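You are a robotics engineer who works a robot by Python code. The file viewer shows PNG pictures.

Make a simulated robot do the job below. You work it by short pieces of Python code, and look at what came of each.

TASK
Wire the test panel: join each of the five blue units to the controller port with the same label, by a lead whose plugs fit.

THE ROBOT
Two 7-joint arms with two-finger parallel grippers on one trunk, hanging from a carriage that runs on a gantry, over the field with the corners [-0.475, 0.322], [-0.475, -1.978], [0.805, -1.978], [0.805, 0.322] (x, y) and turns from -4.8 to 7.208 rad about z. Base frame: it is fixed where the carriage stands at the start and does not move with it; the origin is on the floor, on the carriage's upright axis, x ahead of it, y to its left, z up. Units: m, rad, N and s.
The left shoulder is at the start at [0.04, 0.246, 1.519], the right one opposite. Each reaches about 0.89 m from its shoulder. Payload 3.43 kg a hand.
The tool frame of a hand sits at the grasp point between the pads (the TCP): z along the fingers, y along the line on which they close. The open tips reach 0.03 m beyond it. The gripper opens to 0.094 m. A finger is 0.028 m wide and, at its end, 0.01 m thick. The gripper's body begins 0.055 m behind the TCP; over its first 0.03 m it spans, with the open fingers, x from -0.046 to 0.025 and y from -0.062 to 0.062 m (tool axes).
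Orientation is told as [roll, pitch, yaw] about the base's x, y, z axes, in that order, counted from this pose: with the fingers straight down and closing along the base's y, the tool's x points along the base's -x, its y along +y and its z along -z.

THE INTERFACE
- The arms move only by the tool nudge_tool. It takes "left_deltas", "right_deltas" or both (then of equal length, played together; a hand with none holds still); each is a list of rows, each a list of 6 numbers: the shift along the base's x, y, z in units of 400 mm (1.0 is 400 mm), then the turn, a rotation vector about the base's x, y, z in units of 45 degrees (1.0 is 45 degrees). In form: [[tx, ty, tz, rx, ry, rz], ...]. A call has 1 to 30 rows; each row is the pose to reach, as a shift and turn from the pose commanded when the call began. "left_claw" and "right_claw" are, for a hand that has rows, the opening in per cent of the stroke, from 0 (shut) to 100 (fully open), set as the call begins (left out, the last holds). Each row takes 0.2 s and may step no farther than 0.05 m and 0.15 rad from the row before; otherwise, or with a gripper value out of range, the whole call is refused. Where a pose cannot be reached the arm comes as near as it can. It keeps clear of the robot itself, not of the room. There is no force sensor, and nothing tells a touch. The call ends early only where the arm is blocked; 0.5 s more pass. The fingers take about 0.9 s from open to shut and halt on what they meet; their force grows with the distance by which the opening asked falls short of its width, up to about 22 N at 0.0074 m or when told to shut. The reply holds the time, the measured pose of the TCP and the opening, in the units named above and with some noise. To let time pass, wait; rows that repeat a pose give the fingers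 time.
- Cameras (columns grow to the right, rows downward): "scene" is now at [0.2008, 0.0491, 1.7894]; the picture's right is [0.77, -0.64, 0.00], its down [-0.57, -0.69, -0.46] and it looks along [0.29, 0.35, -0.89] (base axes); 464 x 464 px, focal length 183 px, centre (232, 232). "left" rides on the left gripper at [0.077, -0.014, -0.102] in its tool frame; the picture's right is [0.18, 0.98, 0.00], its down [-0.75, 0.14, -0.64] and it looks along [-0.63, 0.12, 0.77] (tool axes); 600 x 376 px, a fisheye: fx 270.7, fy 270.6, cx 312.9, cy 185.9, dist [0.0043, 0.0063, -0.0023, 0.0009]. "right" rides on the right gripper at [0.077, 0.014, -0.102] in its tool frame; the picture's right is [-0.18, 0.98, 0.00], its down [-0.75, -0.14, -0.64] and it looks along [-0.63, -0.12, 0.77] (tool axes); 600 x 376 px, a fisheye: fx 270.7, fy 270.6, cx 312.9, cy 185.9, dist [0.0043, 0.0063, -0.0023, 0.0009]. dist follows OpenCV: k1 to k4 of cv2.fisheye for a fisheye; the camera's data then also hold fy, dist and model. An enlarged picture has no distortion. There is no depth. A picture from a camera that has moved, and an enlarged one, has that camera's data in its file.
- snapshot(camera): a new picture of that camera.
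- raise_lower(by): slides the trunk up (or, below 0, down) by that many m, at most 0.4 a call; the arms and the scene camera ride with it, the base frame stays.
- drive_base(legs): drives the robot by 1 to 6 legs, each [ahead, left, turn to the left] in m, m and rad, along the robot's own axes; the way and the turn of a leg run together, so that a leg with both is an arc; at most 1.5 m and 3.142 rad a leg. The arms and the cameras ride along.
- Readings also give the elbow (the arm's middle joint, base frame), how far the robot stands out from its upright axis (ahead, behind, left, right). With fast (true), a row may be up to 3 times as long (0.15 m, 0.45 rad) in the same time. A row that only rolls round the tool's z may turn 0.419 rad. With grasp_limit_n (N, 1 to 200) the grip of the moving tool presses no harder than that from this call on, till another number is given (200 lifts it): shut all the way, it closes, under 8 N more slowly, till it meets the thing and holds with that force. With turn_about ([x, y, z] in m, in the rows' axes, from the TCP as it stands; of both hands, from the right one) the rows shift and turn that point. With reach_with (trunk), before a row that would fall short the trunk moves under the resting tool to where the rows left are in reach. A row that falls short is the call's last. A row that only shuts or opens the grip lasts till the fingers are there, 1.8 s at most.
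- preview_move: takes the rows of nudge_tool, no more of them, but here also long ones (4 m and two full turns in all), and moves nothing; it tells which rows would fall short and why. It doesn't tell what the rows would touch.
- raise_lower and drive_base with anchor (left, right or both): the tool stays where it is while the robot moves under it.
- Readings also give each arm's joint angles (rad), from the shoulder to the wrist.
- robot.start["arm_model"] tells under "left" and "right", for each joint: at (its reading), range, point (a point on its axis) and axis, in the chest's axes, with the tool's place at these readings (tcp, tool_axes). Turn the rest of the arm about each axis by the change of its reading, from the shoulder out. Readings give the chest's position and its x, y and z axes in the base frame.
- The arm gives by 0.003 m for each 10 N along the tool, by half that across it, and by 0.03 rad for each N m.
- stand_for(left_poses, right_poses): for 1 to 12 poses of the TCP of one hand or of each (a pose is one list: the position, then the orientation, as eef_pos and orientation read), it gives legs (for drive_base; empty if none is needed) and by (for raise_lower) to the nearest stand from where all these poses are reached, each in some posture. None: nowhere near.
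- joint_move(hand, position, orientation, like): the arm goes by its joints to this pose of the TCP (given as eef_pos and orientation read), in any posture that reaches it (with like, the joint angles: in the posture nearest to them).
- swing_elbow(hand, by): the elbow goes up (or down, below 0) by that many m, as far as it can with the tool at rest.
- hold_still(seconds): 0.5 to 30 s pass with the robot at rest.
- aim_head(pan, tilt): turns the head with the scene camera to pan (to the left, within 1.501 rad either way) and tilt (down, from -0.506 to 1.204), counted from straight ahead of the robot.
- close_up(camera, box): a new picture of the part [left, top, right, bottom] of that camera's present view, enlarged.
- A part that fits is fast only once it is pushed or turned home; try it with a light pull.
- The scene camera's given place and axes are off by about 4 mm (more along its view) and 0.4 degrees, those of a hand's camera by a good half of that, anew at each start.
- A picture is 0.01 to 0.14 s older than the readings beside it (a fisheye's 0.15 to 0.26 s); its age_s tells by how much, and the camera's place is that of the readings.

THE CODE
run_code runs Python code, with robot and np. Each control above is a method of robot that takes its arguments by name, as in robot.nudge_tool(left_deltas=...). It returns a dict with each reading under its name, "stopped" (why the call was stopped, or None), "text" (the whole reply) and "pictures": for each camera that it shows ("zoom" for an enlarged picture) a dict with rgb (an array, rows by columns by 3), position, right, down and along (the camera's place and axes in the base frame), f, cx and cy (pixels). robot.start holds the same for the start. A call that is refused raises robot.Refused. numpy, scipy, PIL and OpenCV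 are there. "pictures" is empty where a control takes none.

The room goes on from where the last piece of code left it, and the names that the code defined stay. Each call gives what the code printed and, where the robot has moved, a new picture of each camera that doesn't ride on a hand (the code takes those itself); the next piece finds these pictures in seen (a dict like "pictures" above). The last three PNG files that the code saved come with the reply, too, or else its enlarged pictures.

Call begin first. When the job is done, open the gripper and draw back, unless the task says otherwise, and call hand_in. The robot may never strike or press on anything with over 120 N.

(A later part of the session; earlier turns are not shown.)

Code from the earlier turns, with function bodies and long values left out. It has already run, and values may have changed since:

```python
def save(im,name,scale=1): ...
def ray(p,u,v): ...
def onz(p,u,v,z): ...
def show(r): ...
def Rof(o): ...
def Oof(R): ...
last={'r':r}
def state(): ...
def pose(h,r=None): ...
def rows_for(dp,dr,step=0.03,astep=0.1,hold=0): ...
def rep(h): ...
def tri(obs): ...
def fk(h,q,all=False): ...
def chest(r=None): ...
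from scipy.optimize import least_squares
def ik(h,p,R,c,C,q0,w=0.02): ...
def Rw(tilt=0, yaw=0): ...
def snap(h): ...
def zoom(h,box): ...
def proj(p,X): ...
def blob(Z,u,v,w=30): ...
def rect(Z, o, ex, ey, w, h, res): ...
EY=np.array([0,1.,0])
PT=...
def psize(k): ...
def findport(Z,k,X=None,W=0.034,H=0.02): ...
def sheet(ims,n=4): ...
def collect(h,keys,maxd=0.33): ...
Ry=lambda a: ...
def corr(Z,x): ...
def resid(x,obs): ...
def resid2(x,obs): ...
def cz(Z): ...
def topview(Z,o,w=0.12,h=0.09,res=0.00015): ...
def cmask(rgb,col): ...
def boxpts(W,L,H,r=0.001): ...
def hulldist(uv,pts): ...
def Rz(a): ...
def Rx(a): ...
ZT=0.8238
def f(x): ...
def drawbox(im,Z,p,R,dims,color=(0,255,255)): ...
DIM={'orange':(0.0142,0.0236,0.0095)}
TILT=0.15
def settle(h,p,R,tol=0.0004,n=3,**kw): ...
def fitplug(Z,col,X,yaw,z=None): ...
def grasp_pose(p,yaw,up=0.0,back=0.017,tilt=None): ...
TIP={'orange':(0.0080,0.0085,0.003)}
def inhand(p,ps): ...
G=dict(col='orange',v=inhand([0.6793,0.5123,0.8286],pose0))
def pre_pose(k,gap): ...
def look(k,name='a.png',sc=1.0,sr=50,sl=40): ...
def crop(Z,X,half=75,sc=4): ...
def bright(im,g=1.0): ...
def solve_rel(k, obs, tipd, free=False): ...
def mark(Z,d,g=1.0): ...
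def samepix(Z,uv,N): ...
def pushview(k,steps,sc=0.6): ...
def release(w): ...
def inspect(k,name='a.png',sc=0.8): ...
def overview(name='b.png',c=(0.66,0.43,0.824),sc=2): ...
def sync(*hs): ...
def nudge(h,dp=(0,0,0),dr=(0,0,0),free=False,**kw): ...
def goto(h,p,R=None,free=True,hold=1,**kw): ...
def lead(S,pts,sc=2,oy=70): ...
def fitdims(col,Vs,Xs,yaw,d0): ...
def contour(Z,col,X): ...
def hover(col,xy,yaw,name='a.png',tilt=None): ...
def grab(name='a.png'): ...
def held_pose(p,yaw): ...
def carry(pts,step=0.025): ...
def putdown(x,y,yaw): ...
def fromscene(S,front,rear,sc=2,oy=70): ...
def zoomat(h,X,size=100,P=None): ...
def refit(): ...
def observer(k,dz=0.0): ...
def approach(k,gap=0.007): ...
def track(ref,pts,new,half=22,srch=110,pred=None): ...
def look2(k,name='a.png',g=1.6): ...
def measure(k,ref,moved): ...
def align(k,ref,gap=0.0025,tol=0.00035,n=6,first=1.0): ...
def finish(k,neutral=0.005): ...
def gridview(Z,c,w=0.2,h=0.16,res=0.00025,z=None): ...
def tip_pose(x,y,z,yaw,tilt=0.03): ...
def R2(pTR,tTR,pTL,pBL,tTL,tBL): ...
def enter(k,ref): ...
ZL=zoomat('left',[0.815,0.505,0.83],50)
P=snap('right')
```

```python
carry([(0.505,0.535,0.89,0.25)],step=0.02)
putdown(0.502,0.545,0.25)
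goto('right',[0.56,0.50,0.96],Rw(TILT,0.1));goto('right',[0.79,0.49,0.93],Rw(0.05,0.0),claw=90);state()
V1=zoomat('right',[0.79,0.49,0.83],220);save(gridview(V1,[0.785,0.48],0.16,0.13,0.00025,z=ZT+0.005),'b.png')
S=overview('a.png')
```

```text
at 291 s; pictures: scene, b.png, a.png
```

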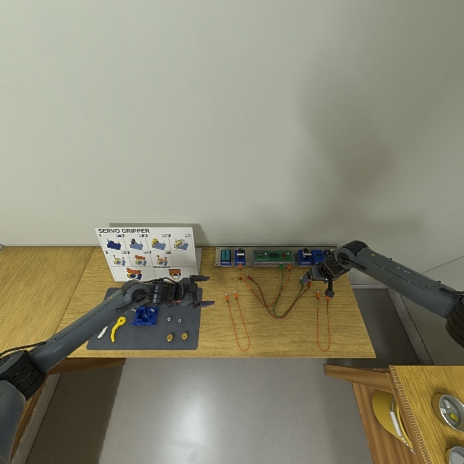

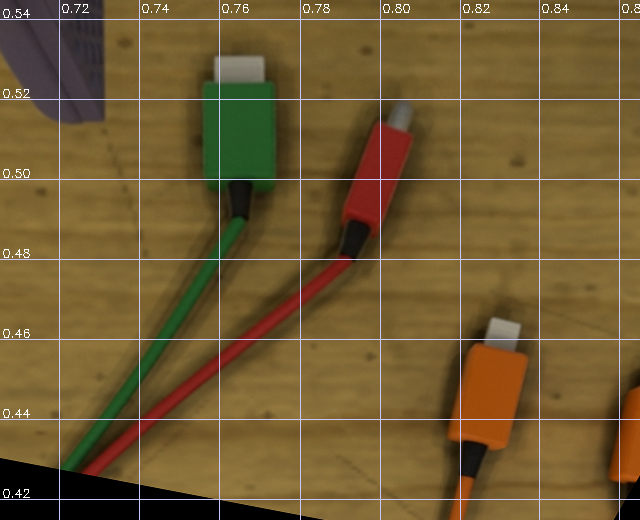

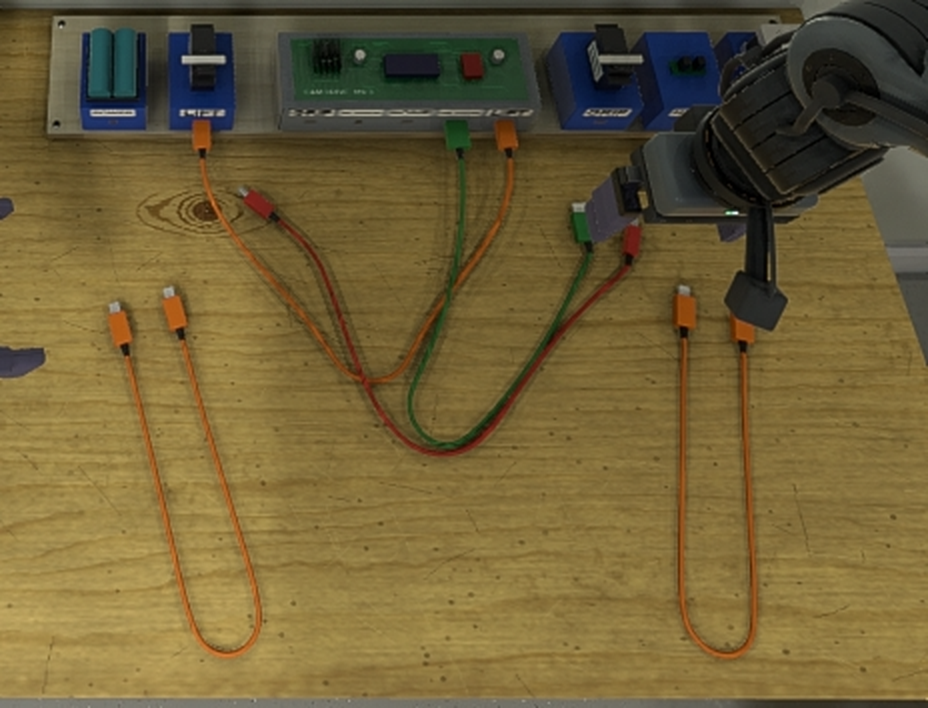

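```python
DIM['redside']=(0.0095,0.0236,0.0115)
_cmask=cmask
def cmask(rgb,col): return _cmask(rgb,'red' if col=='redside' else col)
goto('left',[0.58,0.45,0.96]);goto('left',[0.58,0.46,0.925])
hover('redside',[0.803,0.513],-0.35,'c.png')
Z=zoomat('right',G['p']-Rz(G['yaw'])@[0,0.01,0],120)
for c_ in ('red','redside'): print(c_,fitplug(Z,c_,G['p'],G['yaw'])[:3])
ZL=zoomat('left',[0.80,0.505,0.83],50);save(ZL['rgb'][::-1,::-1],'b.png')
```

```text
[0.8034 0.511  0.8296] -0.363 0.76
[0.8027 0.5086 0.8296] -0.363 1.19
right [0.7954, 0.4922, 0.8702] [-0.001, -0.15, 1.208] 0.0279 J [1.031, 0.777, -1.745, 1.183, -0.799, -0.253, 2.299] elb [0.8773, 0.2536, 1.3081] t 298.3
red (array([0.8026, 0.5105, 0.8286]), np.float64(-0.35340530136917375), 7.2114225143550925)
redside (array([0.8028, 0.5087, 0.8296]), np.float64(-0.36344301312961913), 1.2621520830259527)
at 298 s; pictures: scene, c.png, b.png
```

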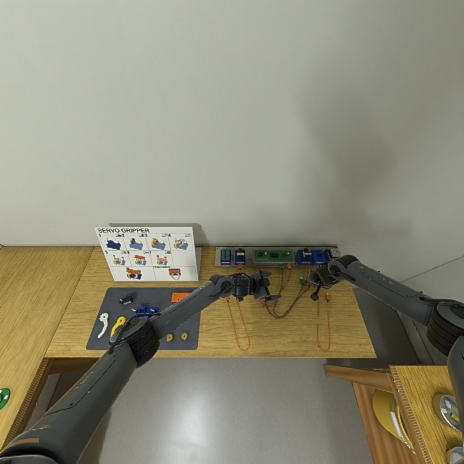

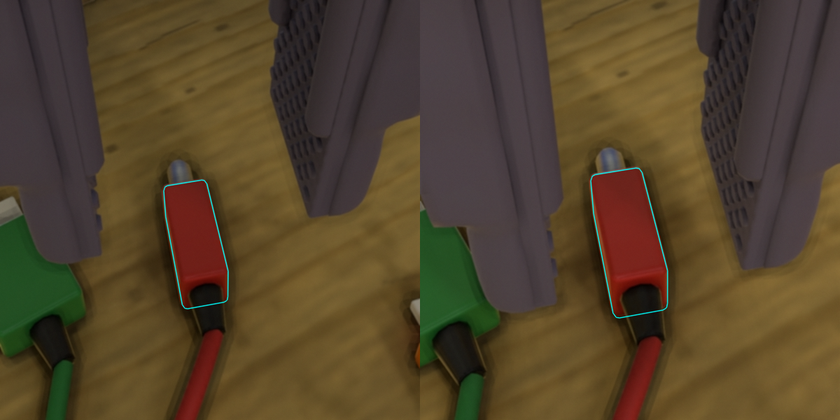

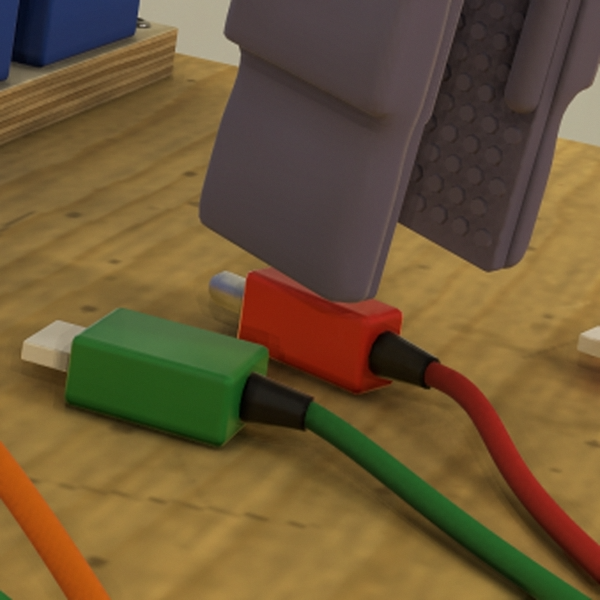

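```python
G['p']=np.array([0.8031,0.5100,0.8296])
nudge('right',claw=19.5,hold=4)
grab('c.png')
assert last['r']['right_finger_gap']>0.006
goto('left',[0.58,0.45,0.96]);goto('left',[0.42,0.44,0.96])
carry([(0.79,0.51,0.93,-0.3),(0.60,0.53,0.93,-0.05)],step=0.02)
TIP['red']=TIP['redside']=(0.0053,0.0085,0.0053)
POFF=np.array([-0.0005,0,0.001])
observer('cPOWER');approach('cPOWER');state()
ca,cb=look2('cPOWER');S=overview()
```

```text
right [0.7952, 0.4899, 0.855] [-0.001, -0.15, 1.208] 0.018 J [1.005, 0.75, -1.747, 1.133, -0.771, -0.241, 2.279] elb [0.8727, 0.2544, 1.3027] t 300.9
gap 0.0088
right [0.5861, 0.5568, 0.8809] [-0.002, -0.153, 1.569] 0.0088 J [1.103, 0.293, -1.78, 0.902, -0.899, -0.236, 2.164] elb [0.7339, 0.3236, 1.2948] t 313.9
at 314 s; pictures: scene, c.png, a.png, b.png
```

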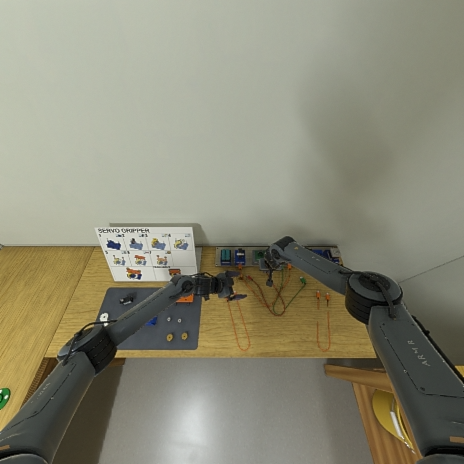

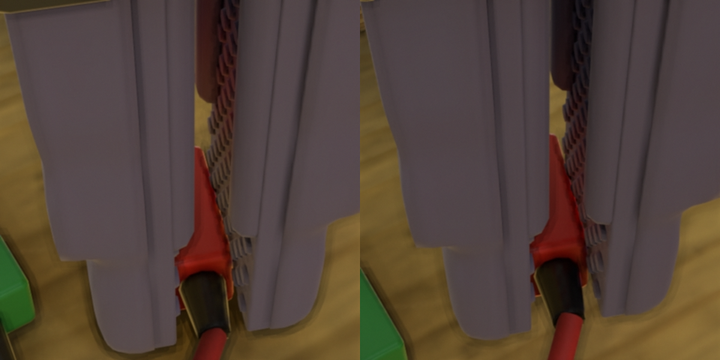

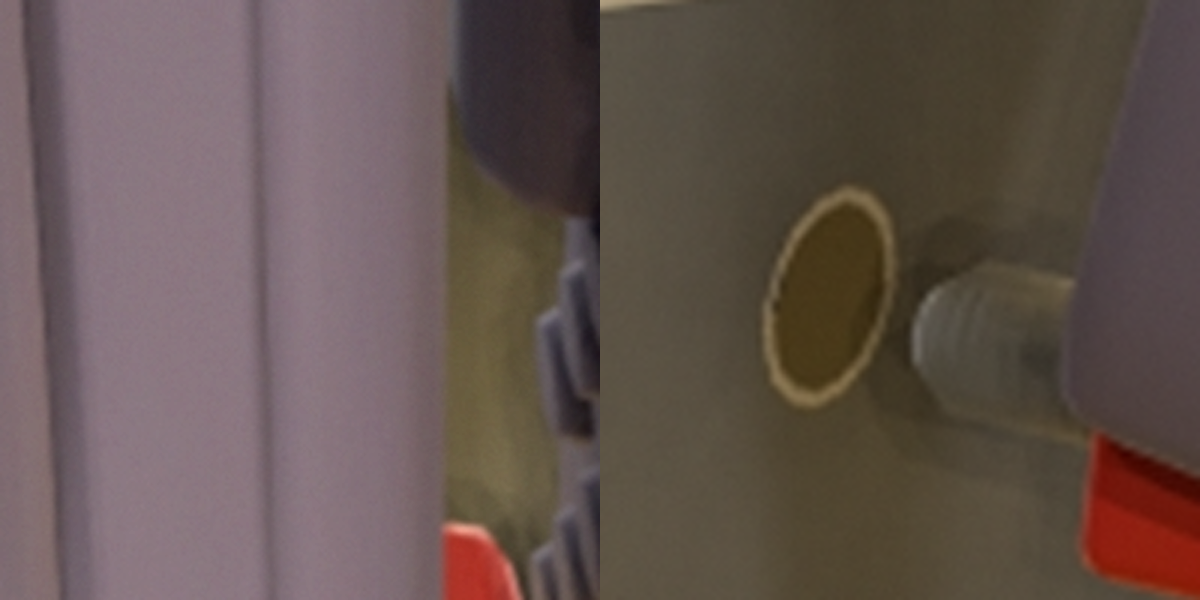

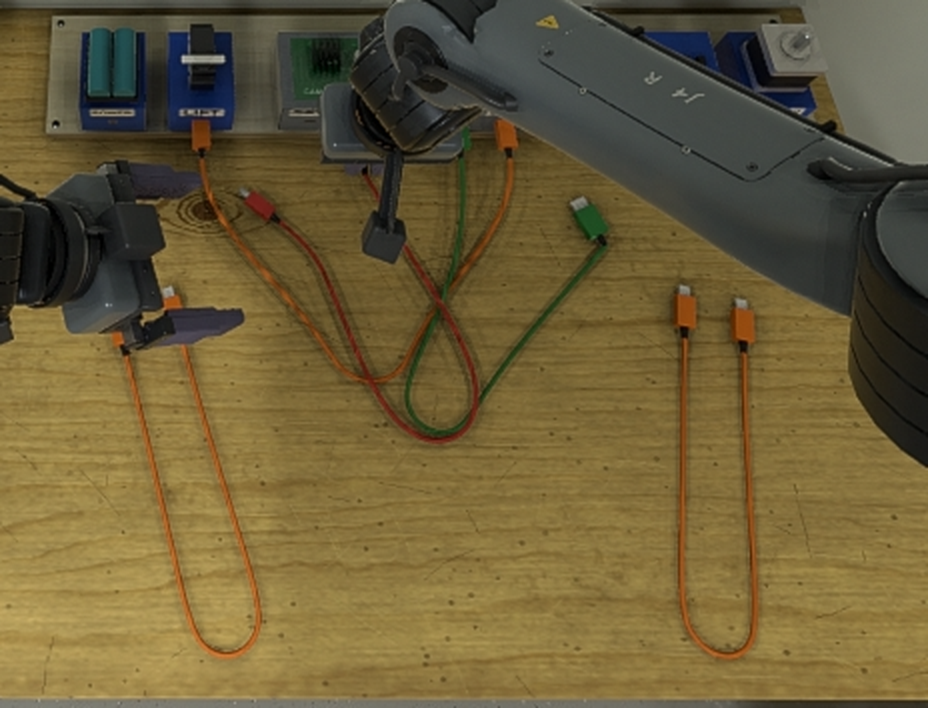

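```python
ca0,cb0=ca,cb
nudge('right',[-0.006,0,0],hold=3)
ca,cb=look2('cPOWER')
```

```text
at 315 s; pictures: scene, a.png
```

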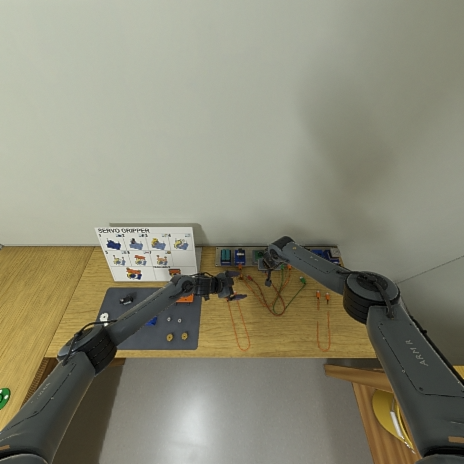

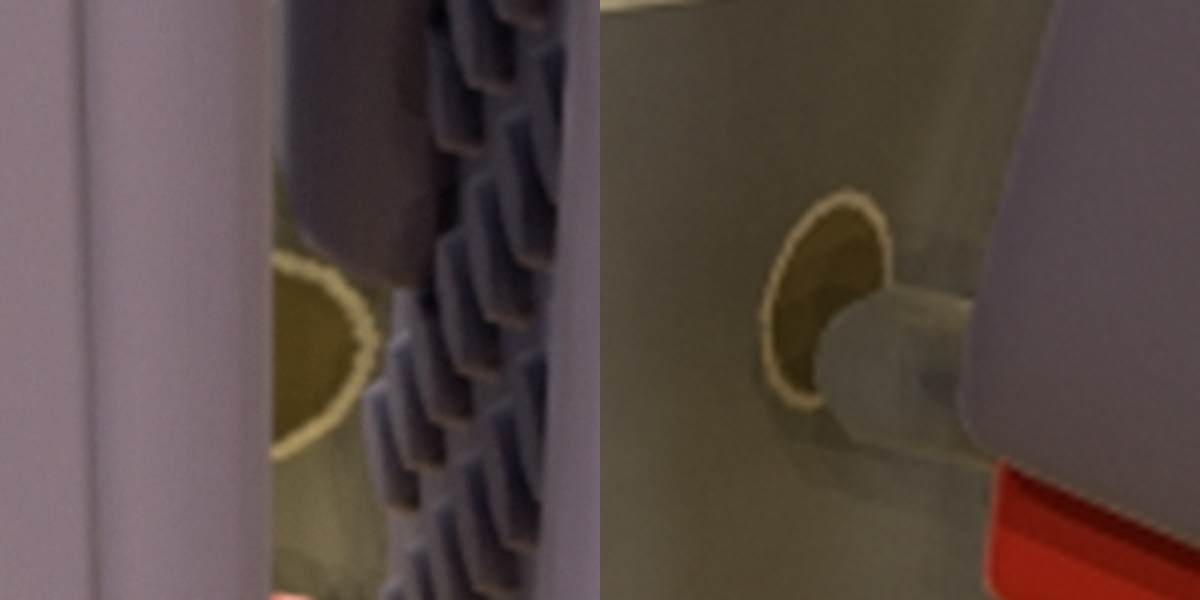

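```python
def solve_round(k,ca,rimpts,bTR,cb,pc,nc,cb0=None,bBL=None,shift=np.zeros(3),L=None):
    W,_,H=DIM[G['col']];P=PT[k];th=np.linspace(0,2*np.pi,200)
    ring=P+0.0039*np.c_[np.cos(th),0*th,np.sin(th)]
    def f(x):
        T=P+x[:3];Lp=x[7] if L is None else L;out=[]
        sa=np.linalg.norm(P-ca['position'])/ca['f']*1000;sb=np.linalg.norm(P-cb['position'])/cb['f']*1000
        out+=list(hulldist(proj(ca,ring)+x[3:5],np.array(rimpts,float))*sa)
        out+=list((proj(ca,T+[W/2,-Lp,H/2])[0]+x[3:5]-bTR)*sa)
        out+=list((proj(cb,P)[0]+x[5:7]-pc)*sb)+list((proj(cb,T-0.00265*EY)[0]+x[5:7]-nc)*sb)
        if bBL is not None: out+=list((proj(cb,T+[-W/2,-Lp,-H/2])[0]+x[5:7]-bBL)*sb)
        out.append((x[7]-0.0085)*100)
        return np.array(out)
    u0=np.mean(rimpts,0)-[90,0]-proj(ca,P)[0]
    s=least_squares(f,np.r_[-0.005,-0.006,0,u0,0,0,0.0085],x_scale=[.001]*3+[10]*4+[.001])
    print('T',(s.x[:3]*1000).round(2),'L',round(s.x[7]*1000,2),s.fun.round(2));return s.x[:3]
T=solve_round('cPOWER',ca,[(275,248),(320,262),(355,290),(379,345),(360,400),(320,440),(275,462)],samepix(ca0,(487,524),ca),cb,(226,301),(291,364),bBL=(386,600))
for nm,Z,pc,nc in(('0',cb0,(229,297),(388,339)),('1',cb,(226,301),(291,364))):
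    P=PT['cPOWER'];o=np.array(pc)-proj(Z,P)[0]
    for dx in ((0,) if nm=='0' else (-0.006,)):
        s=least_squares(lambda x:proj(Z,P+[dx,x[0]-0.00265,x[1]])[0]+o-nc,[0,0],x_scale=.001);print(nm,'if dx',dx,s.x*1000)
```

```text
T [-5.15 -3.59 -0.45] L 10.52 [-0.02 -0.03 -0.05  0.06  0.03  0.   -0.06  0.02  0.04  0.03  0.03  0.    0.08 -0.03 -0.12  0.2 ]
0 if dx 0 [-4.0367 -0.1766]
1 if dx -0.006 [-4.1451 -0.1852]
at 315 s; pictures: none, as the robot has not moved
```

```python
nudge('right',[0.005,0,0.0003],hold=3)
G['push']=True;pushview('cPOWER',[0.002,0.003,0.003,0.002],0.42)
```

```text
[0.5863, 0.5577, 0.8792] [-0.002, -0.153, 1.568] 0.0088 fk [0.5837 0.5583 0.8789]
[0.5862, 0.5621, 0.88] [-0.004, -0.154, 1.568] 0.0088 fk [0.5841 0.5602 0.8787]
[0.5843, 0.5628, 0.8805] [0.0, -0.15, 1.567] 0.0088 fk [0.5844 0.5632 0.8797]
[0.584, 0.564, 0.8814] [0.0, -0.148, 1.567] 0.0088 fk [0.5841 0.5634 0.8793]
at 319 s; pictures: scene, a.png
```

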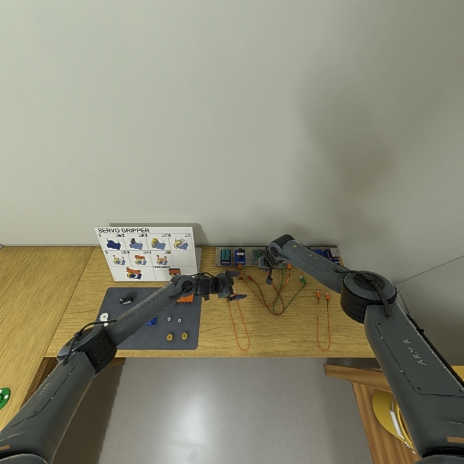

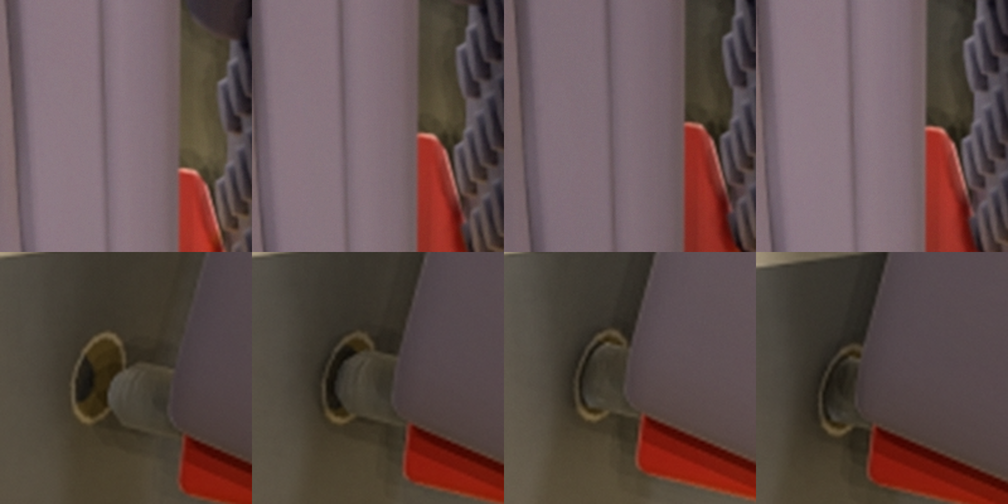

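```python
pushview('cPOWER',[0.003,0.002,0.002],0.42)
```

```text
[0.5856, 0.5669, 0.8806] [-0.001, -0.147, 1.569] 0.0088 fk [0.5848 0.5661 0.8801]
[0.5844, 0.5693, 0.8822] [-0.001, -0.142, 1.569] 0.0088 fk [0.584  0.57   0.8809]
[0.5844, 0.5715, 0.8803] [-0.002, -0.142, 1.569] 0.0088 fk [0.5848 0.5716 0.8809]
at 321 s; pictures: scene, a.png
```

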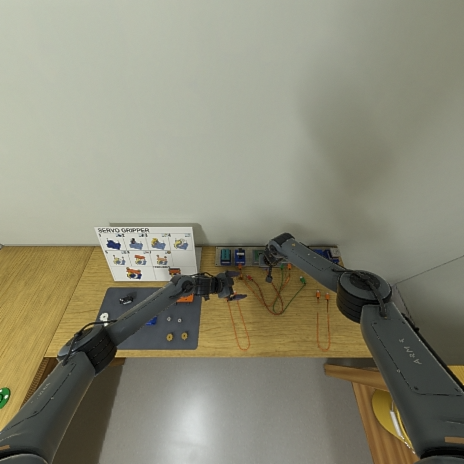

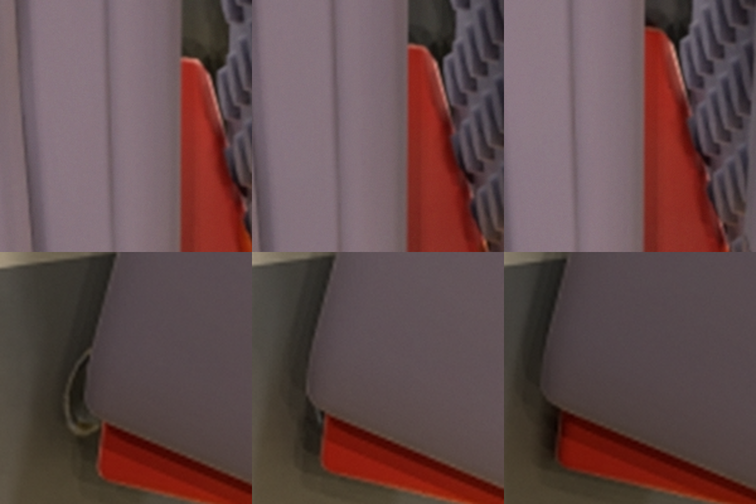

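```python
pushview('cPOWER',[0.002],0.42)
import shutil;shutil.copy('a.png','c.png')
a,b=finish('cPOWER',0.006)
```

```text
[0.5844, 0.5717, 0.8803] [-0.005, -0.138, 1.572] 0.0088 fk [0.5847 0.5722 0.8816]
pull: y 0.5717 -> 0.5713 [-0.002, -0.152, 1.57]
right [0.5853, 0.5691, 0.8798] [-0.002, -0.15, 1.569] 0.0157 J [1.1, 0.246, -1.768, 0.803, -0.904, -0.201, 2.119] elb [0.7147, 0.3216, 1.291] t 325.5
at 327 s; pictures: scene, c.png, a.png
```

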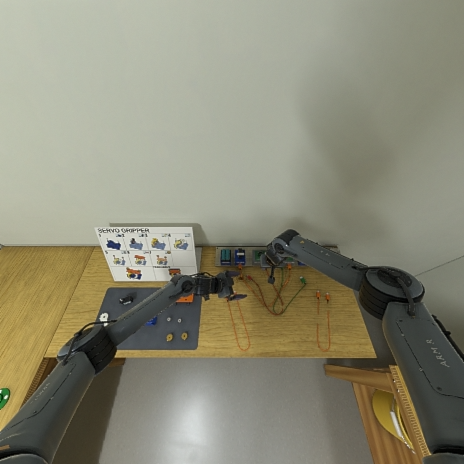

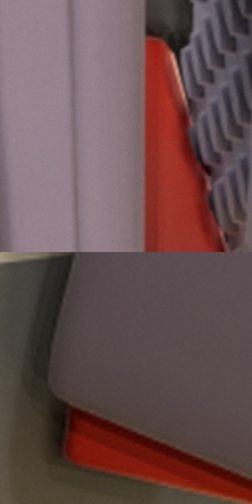

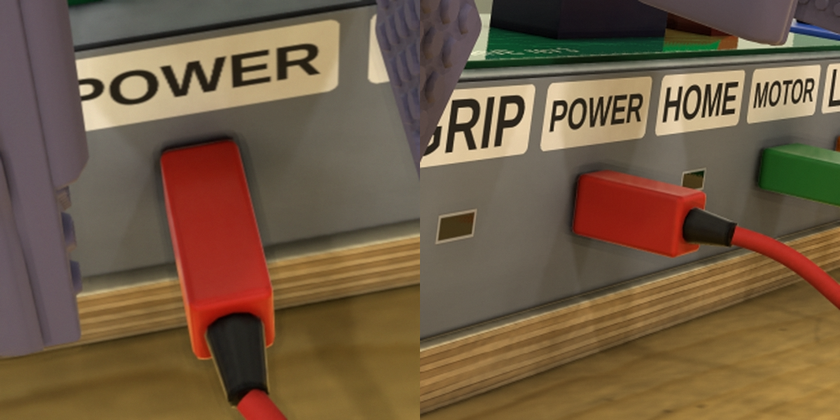

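```python
goto('right',[0.70,0.50,0.95]);
hover('orange',[0.830,0.457],-0.22,'c.png')
```

```text
[0.8292 0.4571 0.8286] -0.24 0.36
[0.8298 0.4557 0.8286] -0.248 1.32
right [0.824, 0.4372, 0.8703] [0.002, -0.149, 1.333] 0.0318 J [1.018, 0.948, -1.805, 1.381, -0.71, -0.272, 2.178] elb [0.9192, 0.2134, 1.322] t 333.4
at 333 s; pictures: scene, c.png
```

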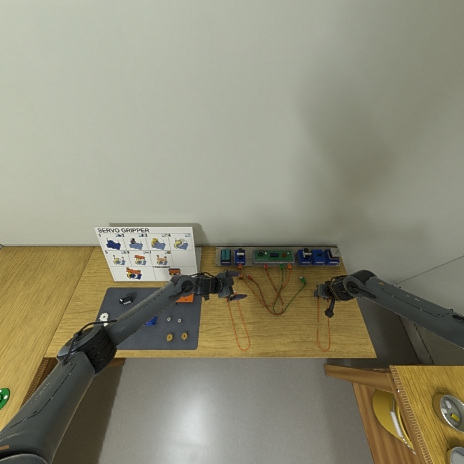

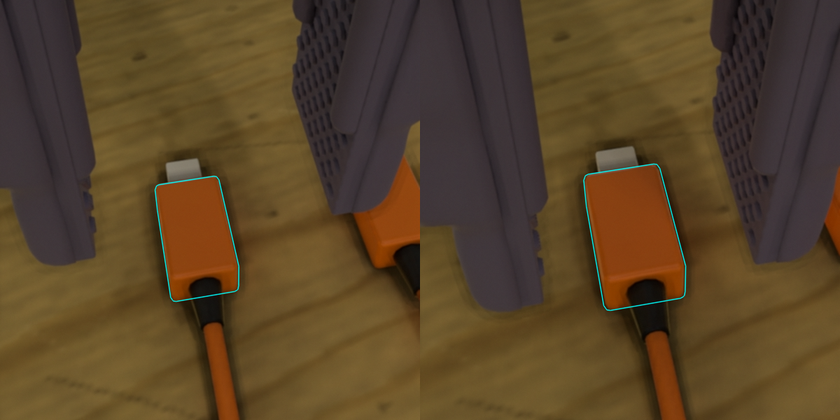

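```python
G['p'][:2]=[0.8295,0.4565]
grab('c.png')
assert last['r']['right_finger_gap']>0.011
carry([(0.82,0.46,0.93,-0.1),(0.64,0.52,0.93,0.1)],step=0.02)
observer('cHOME',0.03);approach('cHOME');state()
ca,cb=look2('cHOME');S=overview()
```

```text
right [0.8243, 0.435, 0.854] [0.002, -0.147, 1.324] 0.0318 J [0.988, 0.918, -1.805, 1.33, -0.681, -0.262, 2.171] elb [0.9131, 0.2171, 1.319] t 334.5
gap 0.0135
right [0.6251, 0.5575, 0.8807] [0.0, -0.151, 1.568] 0.0135 J [1.103, 0.374, -1.78, 0.934, -0.878, -0.213, 2.117] elb [0.7549, 0.3193, 1.3] t 344.4
at 345 s; pictures: scene, c.png, a.png, b.png
```

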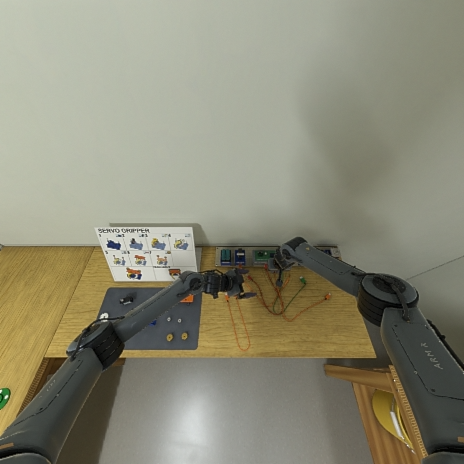

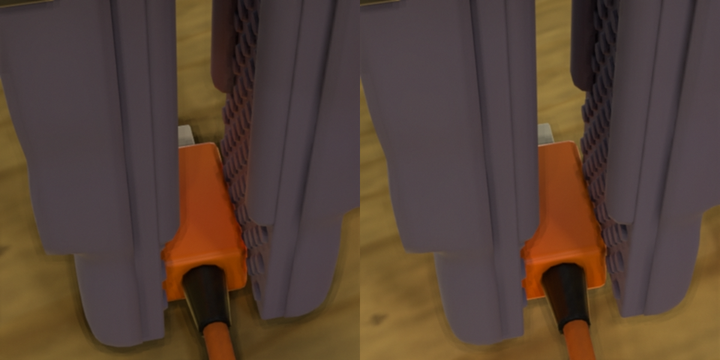

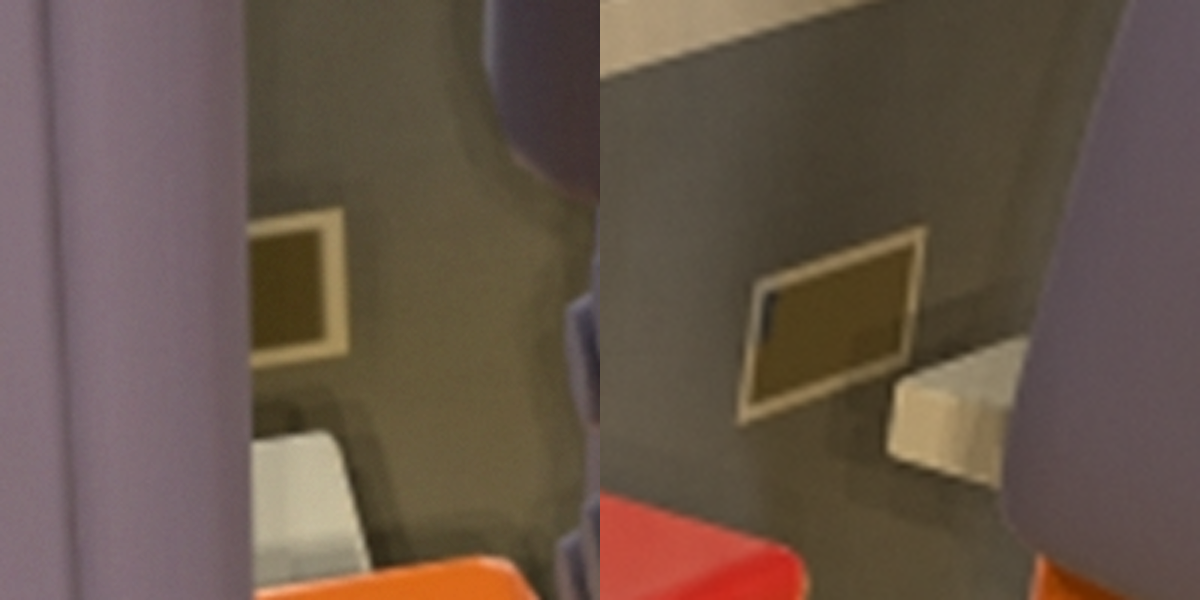

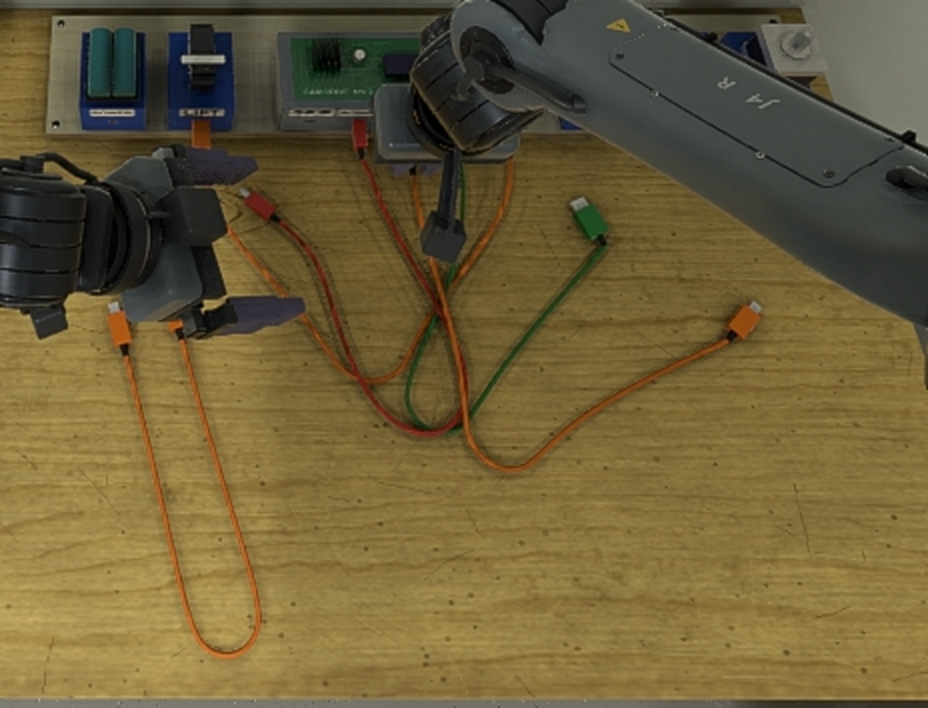

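```python
enter('cHOME',R2((343,206),(331,430),(755,281),(737,426),(897,382),(887,453)))
```

```text
start [ 0.11 -5.2  -1.38] 0.07
off [ 0.17 -1.7  -0.07] res 0.06 match 0.93
[0.6238, 0.5633, 0.8812] [0.0, -0.151, 1.568] 0.0135 fk [0.6234 0.5632 0.8807]
[0.6257, 0.5637, 0.8804] [0.002, -0.149, 1.571] 0.0135 fk [0.6249 0.5641 0.8803]
[0.6256, 0.5632, 0.8818] [0.001, -0.146, 1.571] 0.0135 fk [0.6246 0.5641 0.8798]
at 348 s; pictures: scene, b.png, a.png
```

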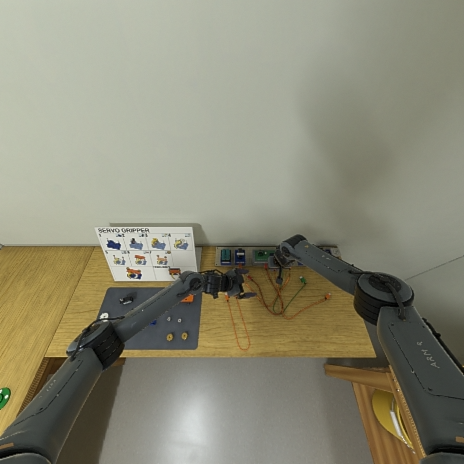

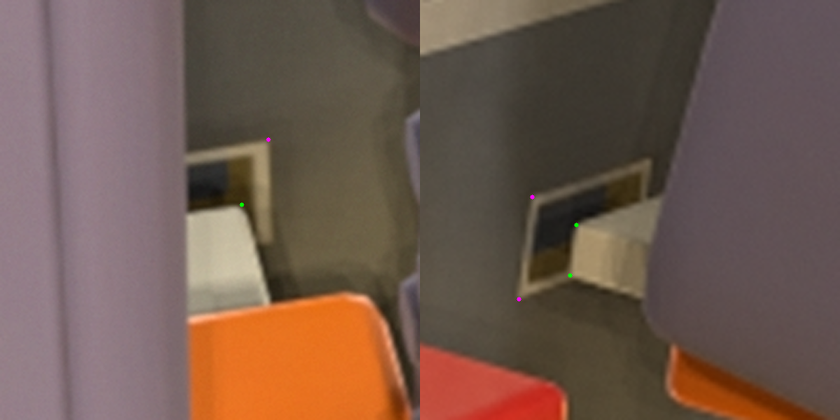

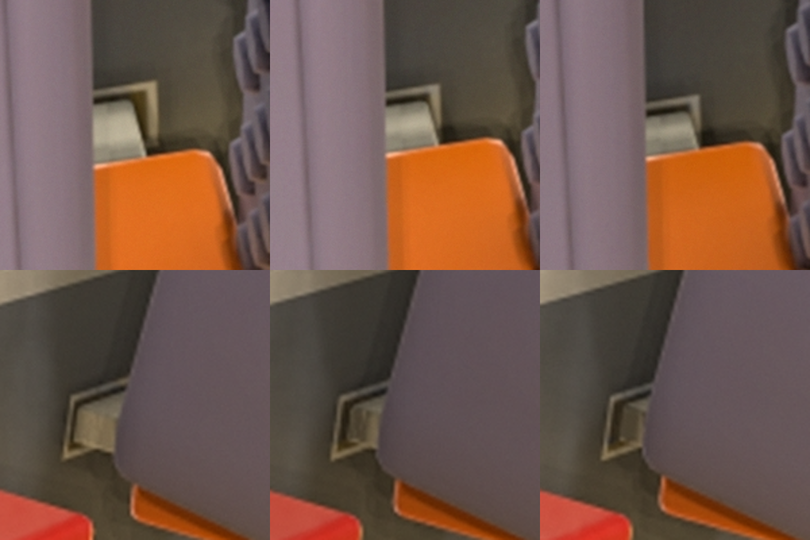

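```python
pushview('cHOME',[0.003,0.003,0.002],0.4)
```

```text
[0.6257, 0.5667, 0.8816] [0.003, -0.145, 1.572] 0.0135 fk [0.6253 0.5669 0.8811]
[0.6256, 0.5703, 0.8812] [0.003, -0.145, 1.57] 0.0135 fk [0.6254 0.5698 0.8805]
[0.625, 0.5713, 0.8818] [0.003, -0.143, 1.57] 0.0135 fk [0.6251 0.5703 0.8806]
at 350 s; pictures: scene, a.png
```

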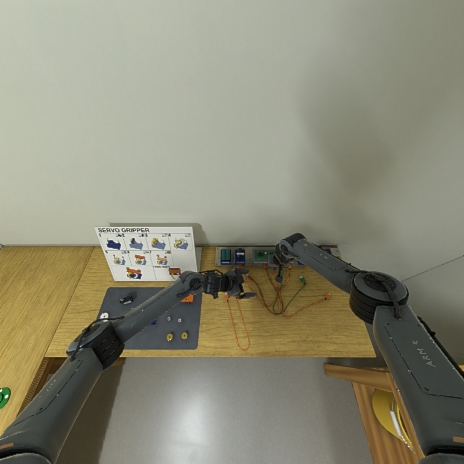

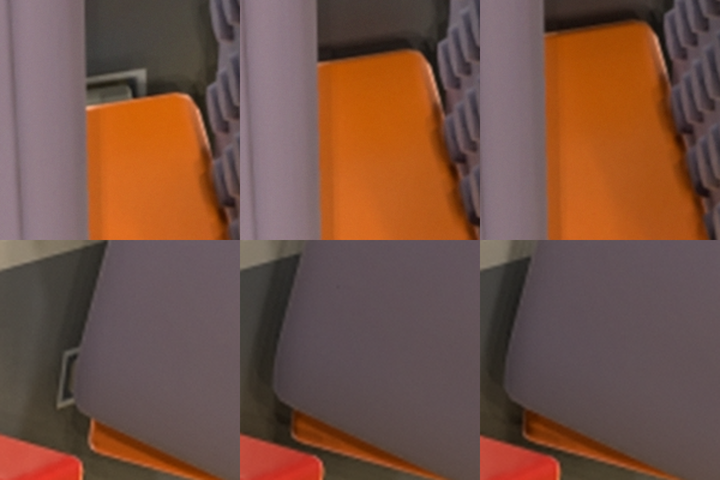

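```python
nudge('right',[0,0.001,0],hold=1)
a,b=finish('cHOME',0.006)
goto('right',[0.66,0.47,0.97]);goto('left',[0.45,0.45,0.97])
def shift_base(dx,dy=0):
    r=robot.drive_base(legs=[[dy,-dx,0.0]]);last['r']=r;print(r['stopped'],r['robot x, y, heading'],r['chest position']);state();sync()
    for h in('left','right'): nudge(h,[0,0,0.001],free=True,hold=1);nudge(h,[0,0,-0.001],free=True,hold=1)
shift_base(0.2)
xy,yaw=fromscene(S,(752,310),(735,333));print(xy,yaw)
hover('orange',xy,yaw,'c.png')
```

```text
pull: y 0.5713 -> 0.5709 [0.001, -0.153, 1.569]
right [0.625, 0.571, 0.8816] [0.001, -0.149, 1.571] 0.0199 J [1.105, 0.332, -1.77, 0.843, -0.887, -0.178, 2.077] elb [0.7439, 0.3236, 1.2966] t 354.5
None [0.6138, -0.007, 1.566] [0.6159, -0.0121, 1.449]
[0.8777 0.4447] -0.8120377606991586
[0.8792 0.4441 0.8286] -0.85 0.79
[0.8768 0.4436 0.8286] -0.862 1.36
right [0.8644, 0.4294, 0.871] [0.0, -0.153, 0.722] 0.0319 J [0.574, 0.609, -1.04, 1.388, -1.148, -0.855, 2.793] elb [1.0363, 0.1999, 1.2132] t 368.8
at 369 s; pictures: scene, a.png, c.png
```

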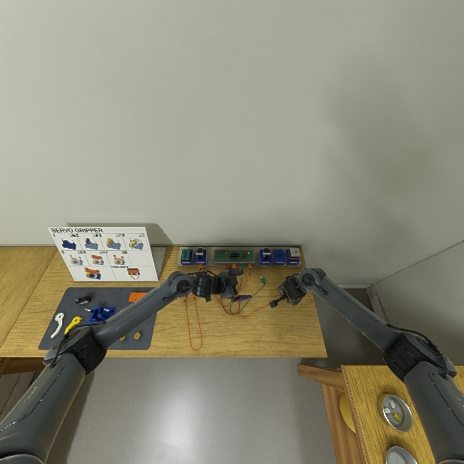

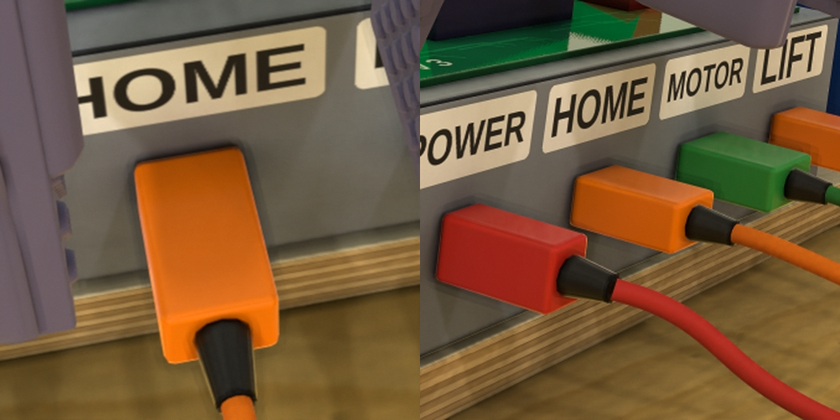

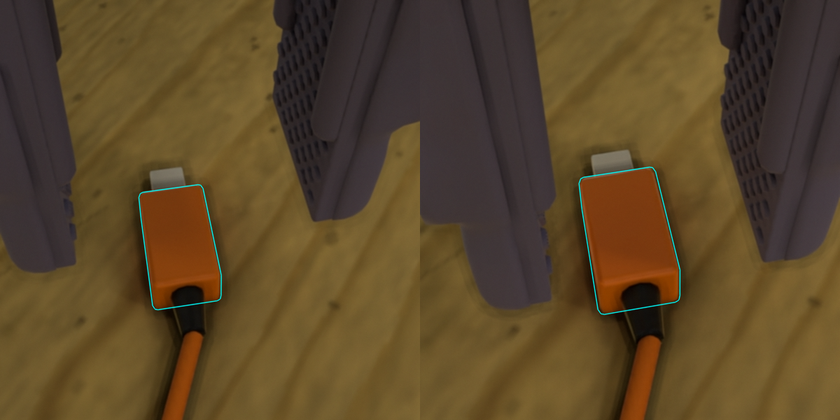

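```python
G['p'][:2]=[0.8775,0.444]
grab('c.png')
assert last['r']['right_finger_gap']>0.011
carry([(0.87,0.46,0.885,-0.6),(0.857,0.53,0.885,0)],step=0.02)
observer('uHOME',0.0);rep('left');approach('uHOME');state()
ca,cb=look2('uHOME')
ZL=zoomat('left',[0.88,0.59,0.91],110);save(ZL['rgb'][::-1,::-1],'b.png')
```

```text
right [0.8611, 0.429, 0.8541] [0.003, -0.147, 0.713] 0.0319 J [0.564, 0.595, -1.054, 1.344, -1.084, -0.841, 2.745] elb [1.0326, 0.2026, 1.2063] t 369.7
gap 0.013
left [0.7036, 0.468, 0.9084] [0.001, -0.853, 0.267] 0.0942 J [0.599, 0.251, -1.164, 1.173, -0.565, -0.145, 0.492] elb [0.315, 0.2314, 1.1801] t 377.4
right [0.8545, 0.5555, 0.8823] [0.0, -0.148, 1.569] 0.013 J [0.855, 0.44, -1.189, 0.915, -0.998, -0.536, 1.73] elb [0.9813, 0.2779, 1.2485] t 379.4
at 380 s; pictures: scene, c.png, a.png, b.png
```

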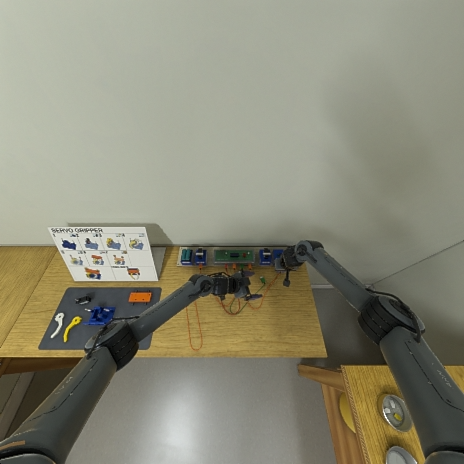

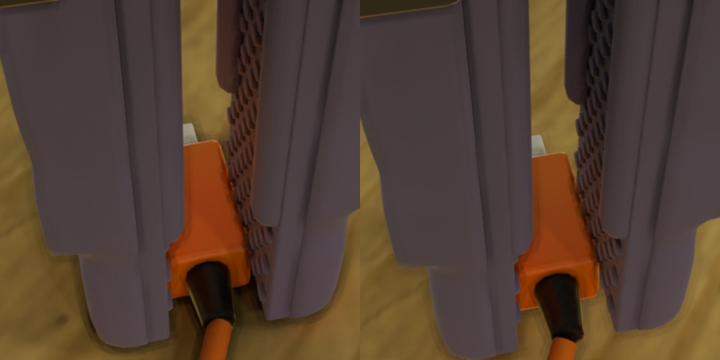

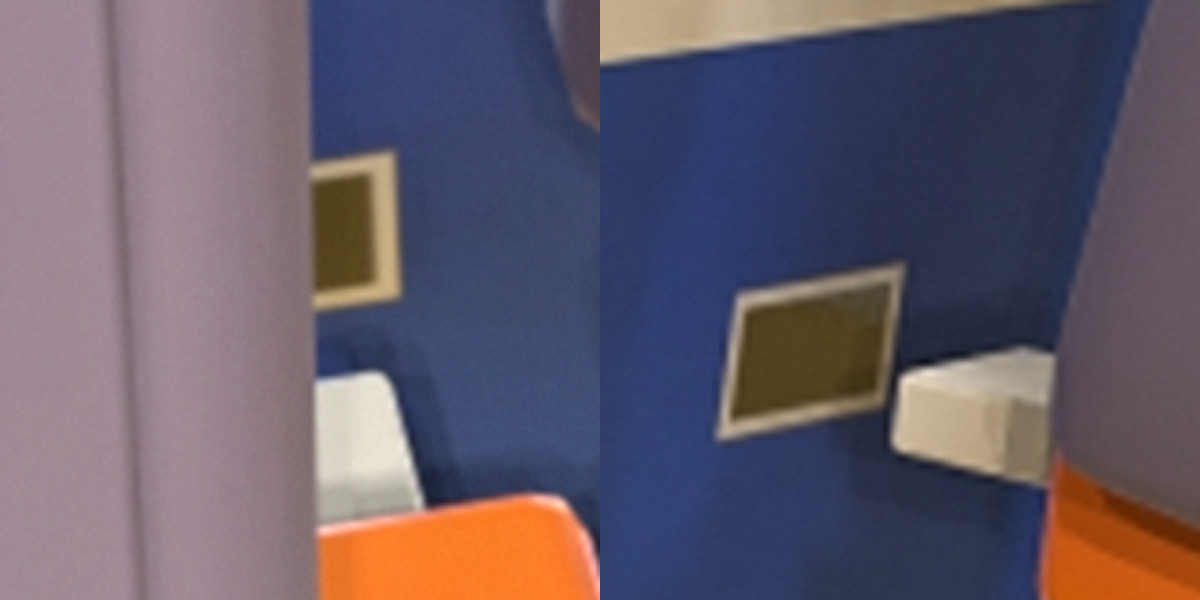

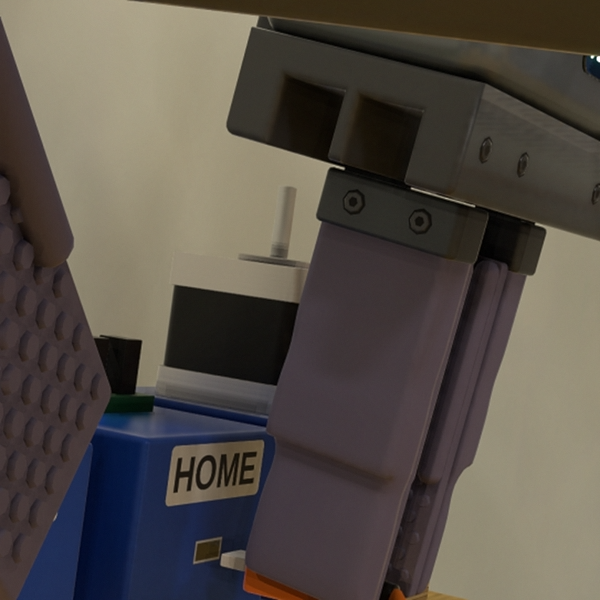

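```python
enter('uHOME',R2((395,149),(387,369),(737,293),(717,441),(902,371),(892,447)))
```

```text
start [ 0.13 -6.01 -0.48] 0.07
off [-1.05 -2.69 -0.13] res 0.07 match 0.88
off [ 0.08 -2.78 -0.1 ] res 0.07 match 0.89
[0.8545, 0.5639, 0.8812] [0.0, -0.148, 1.569] 0.013 fk [0.8554 0.5614 0.8798]
[0.8544, 0.5624, 0.8811] [0.0, -0.146, 1.569] 0.013 fk [0.8554 0.5624 0.88  ]
[0.8542, 0.5643, 0.8826] [0.0, -0.146, 1.571] 0.013 fk [0.8551 0.5636 0.8801]
at 384 s; pictures: scene, b.png, a.png
```

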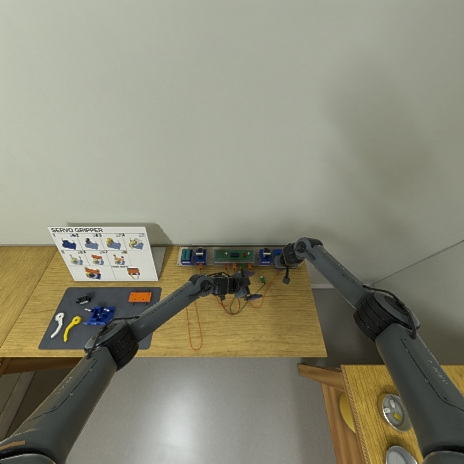

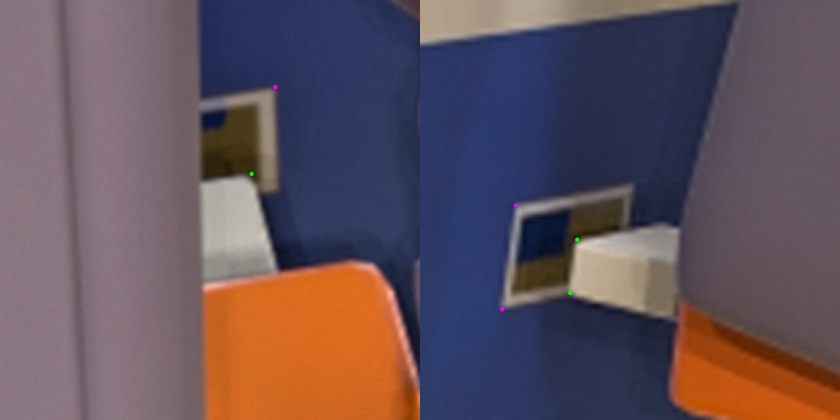

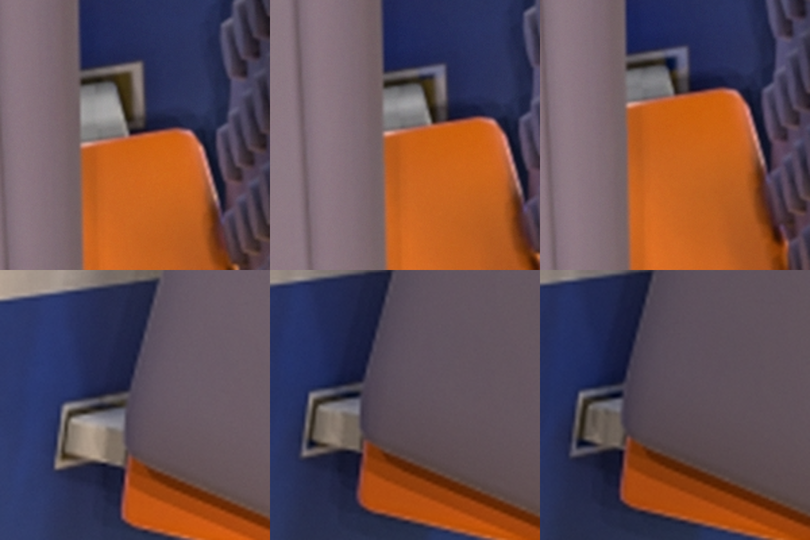

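```python
pushview('uHOME',[0.003,0.003,0.002],0.4)
```

```text
[0.8548, 0.5656, 0.8813] [0.0, -0.141, 1.575] 0.013 fk [0.8551 0.5649 0.8809]
[0.8548, 0.5691, 0.8821] [-0.002, -0.143, 1.575] 0.013 fk [0.8547 0.5693 0.8812]
[0.8548, 0.5696, 0.8822] [0.0, -0.141, 1.575] 0.013 fk [0.8553 0.5703 0.882 ]
at 386 s; pictures: scene, a.png
```

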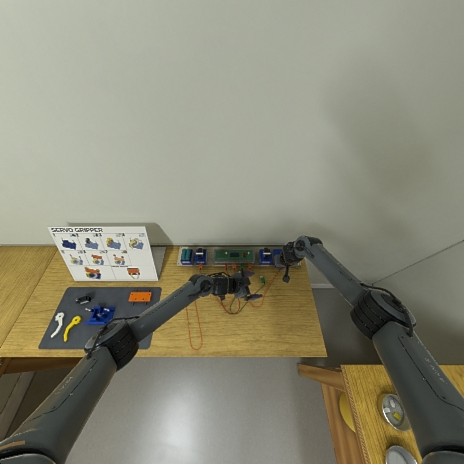

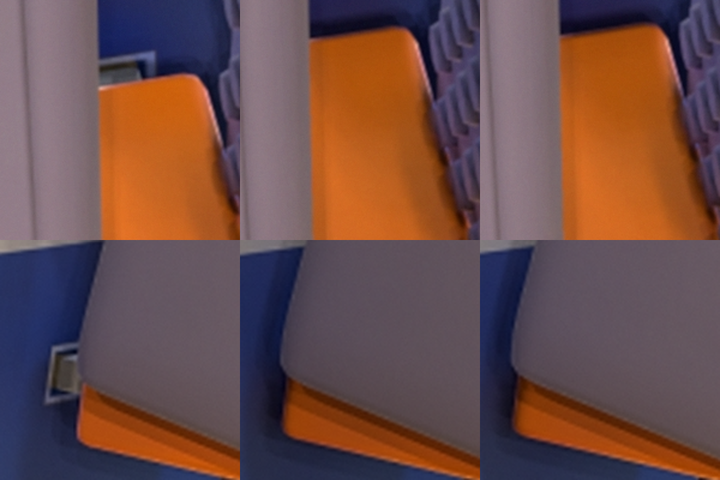

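```python
a,b=finish('uHOME',0.005)
goto('left',[0.70,0.45,0.95]);goto('left',[0.48,0.44,0.96])
goto('right',[0.86,0.50,0.96]);S=overview()
xy,yaw=fromscene(S,(0,0),(1,1))
```

```text
pull: y 0.5696 -> 0.5692 [-0.001, -0.153, 1.57]
right [0.8548, 0.5693, 0.882] [0.0, -0.15, 1.573] 0.02 J [0.881, 0.396, -1.185, 0.82, -0.988, -0.515, 1.679] elb [0.9673, 0.2865, 1.2557] t 389.7
at 395 s; pictures: scene, a.png, b.png
```

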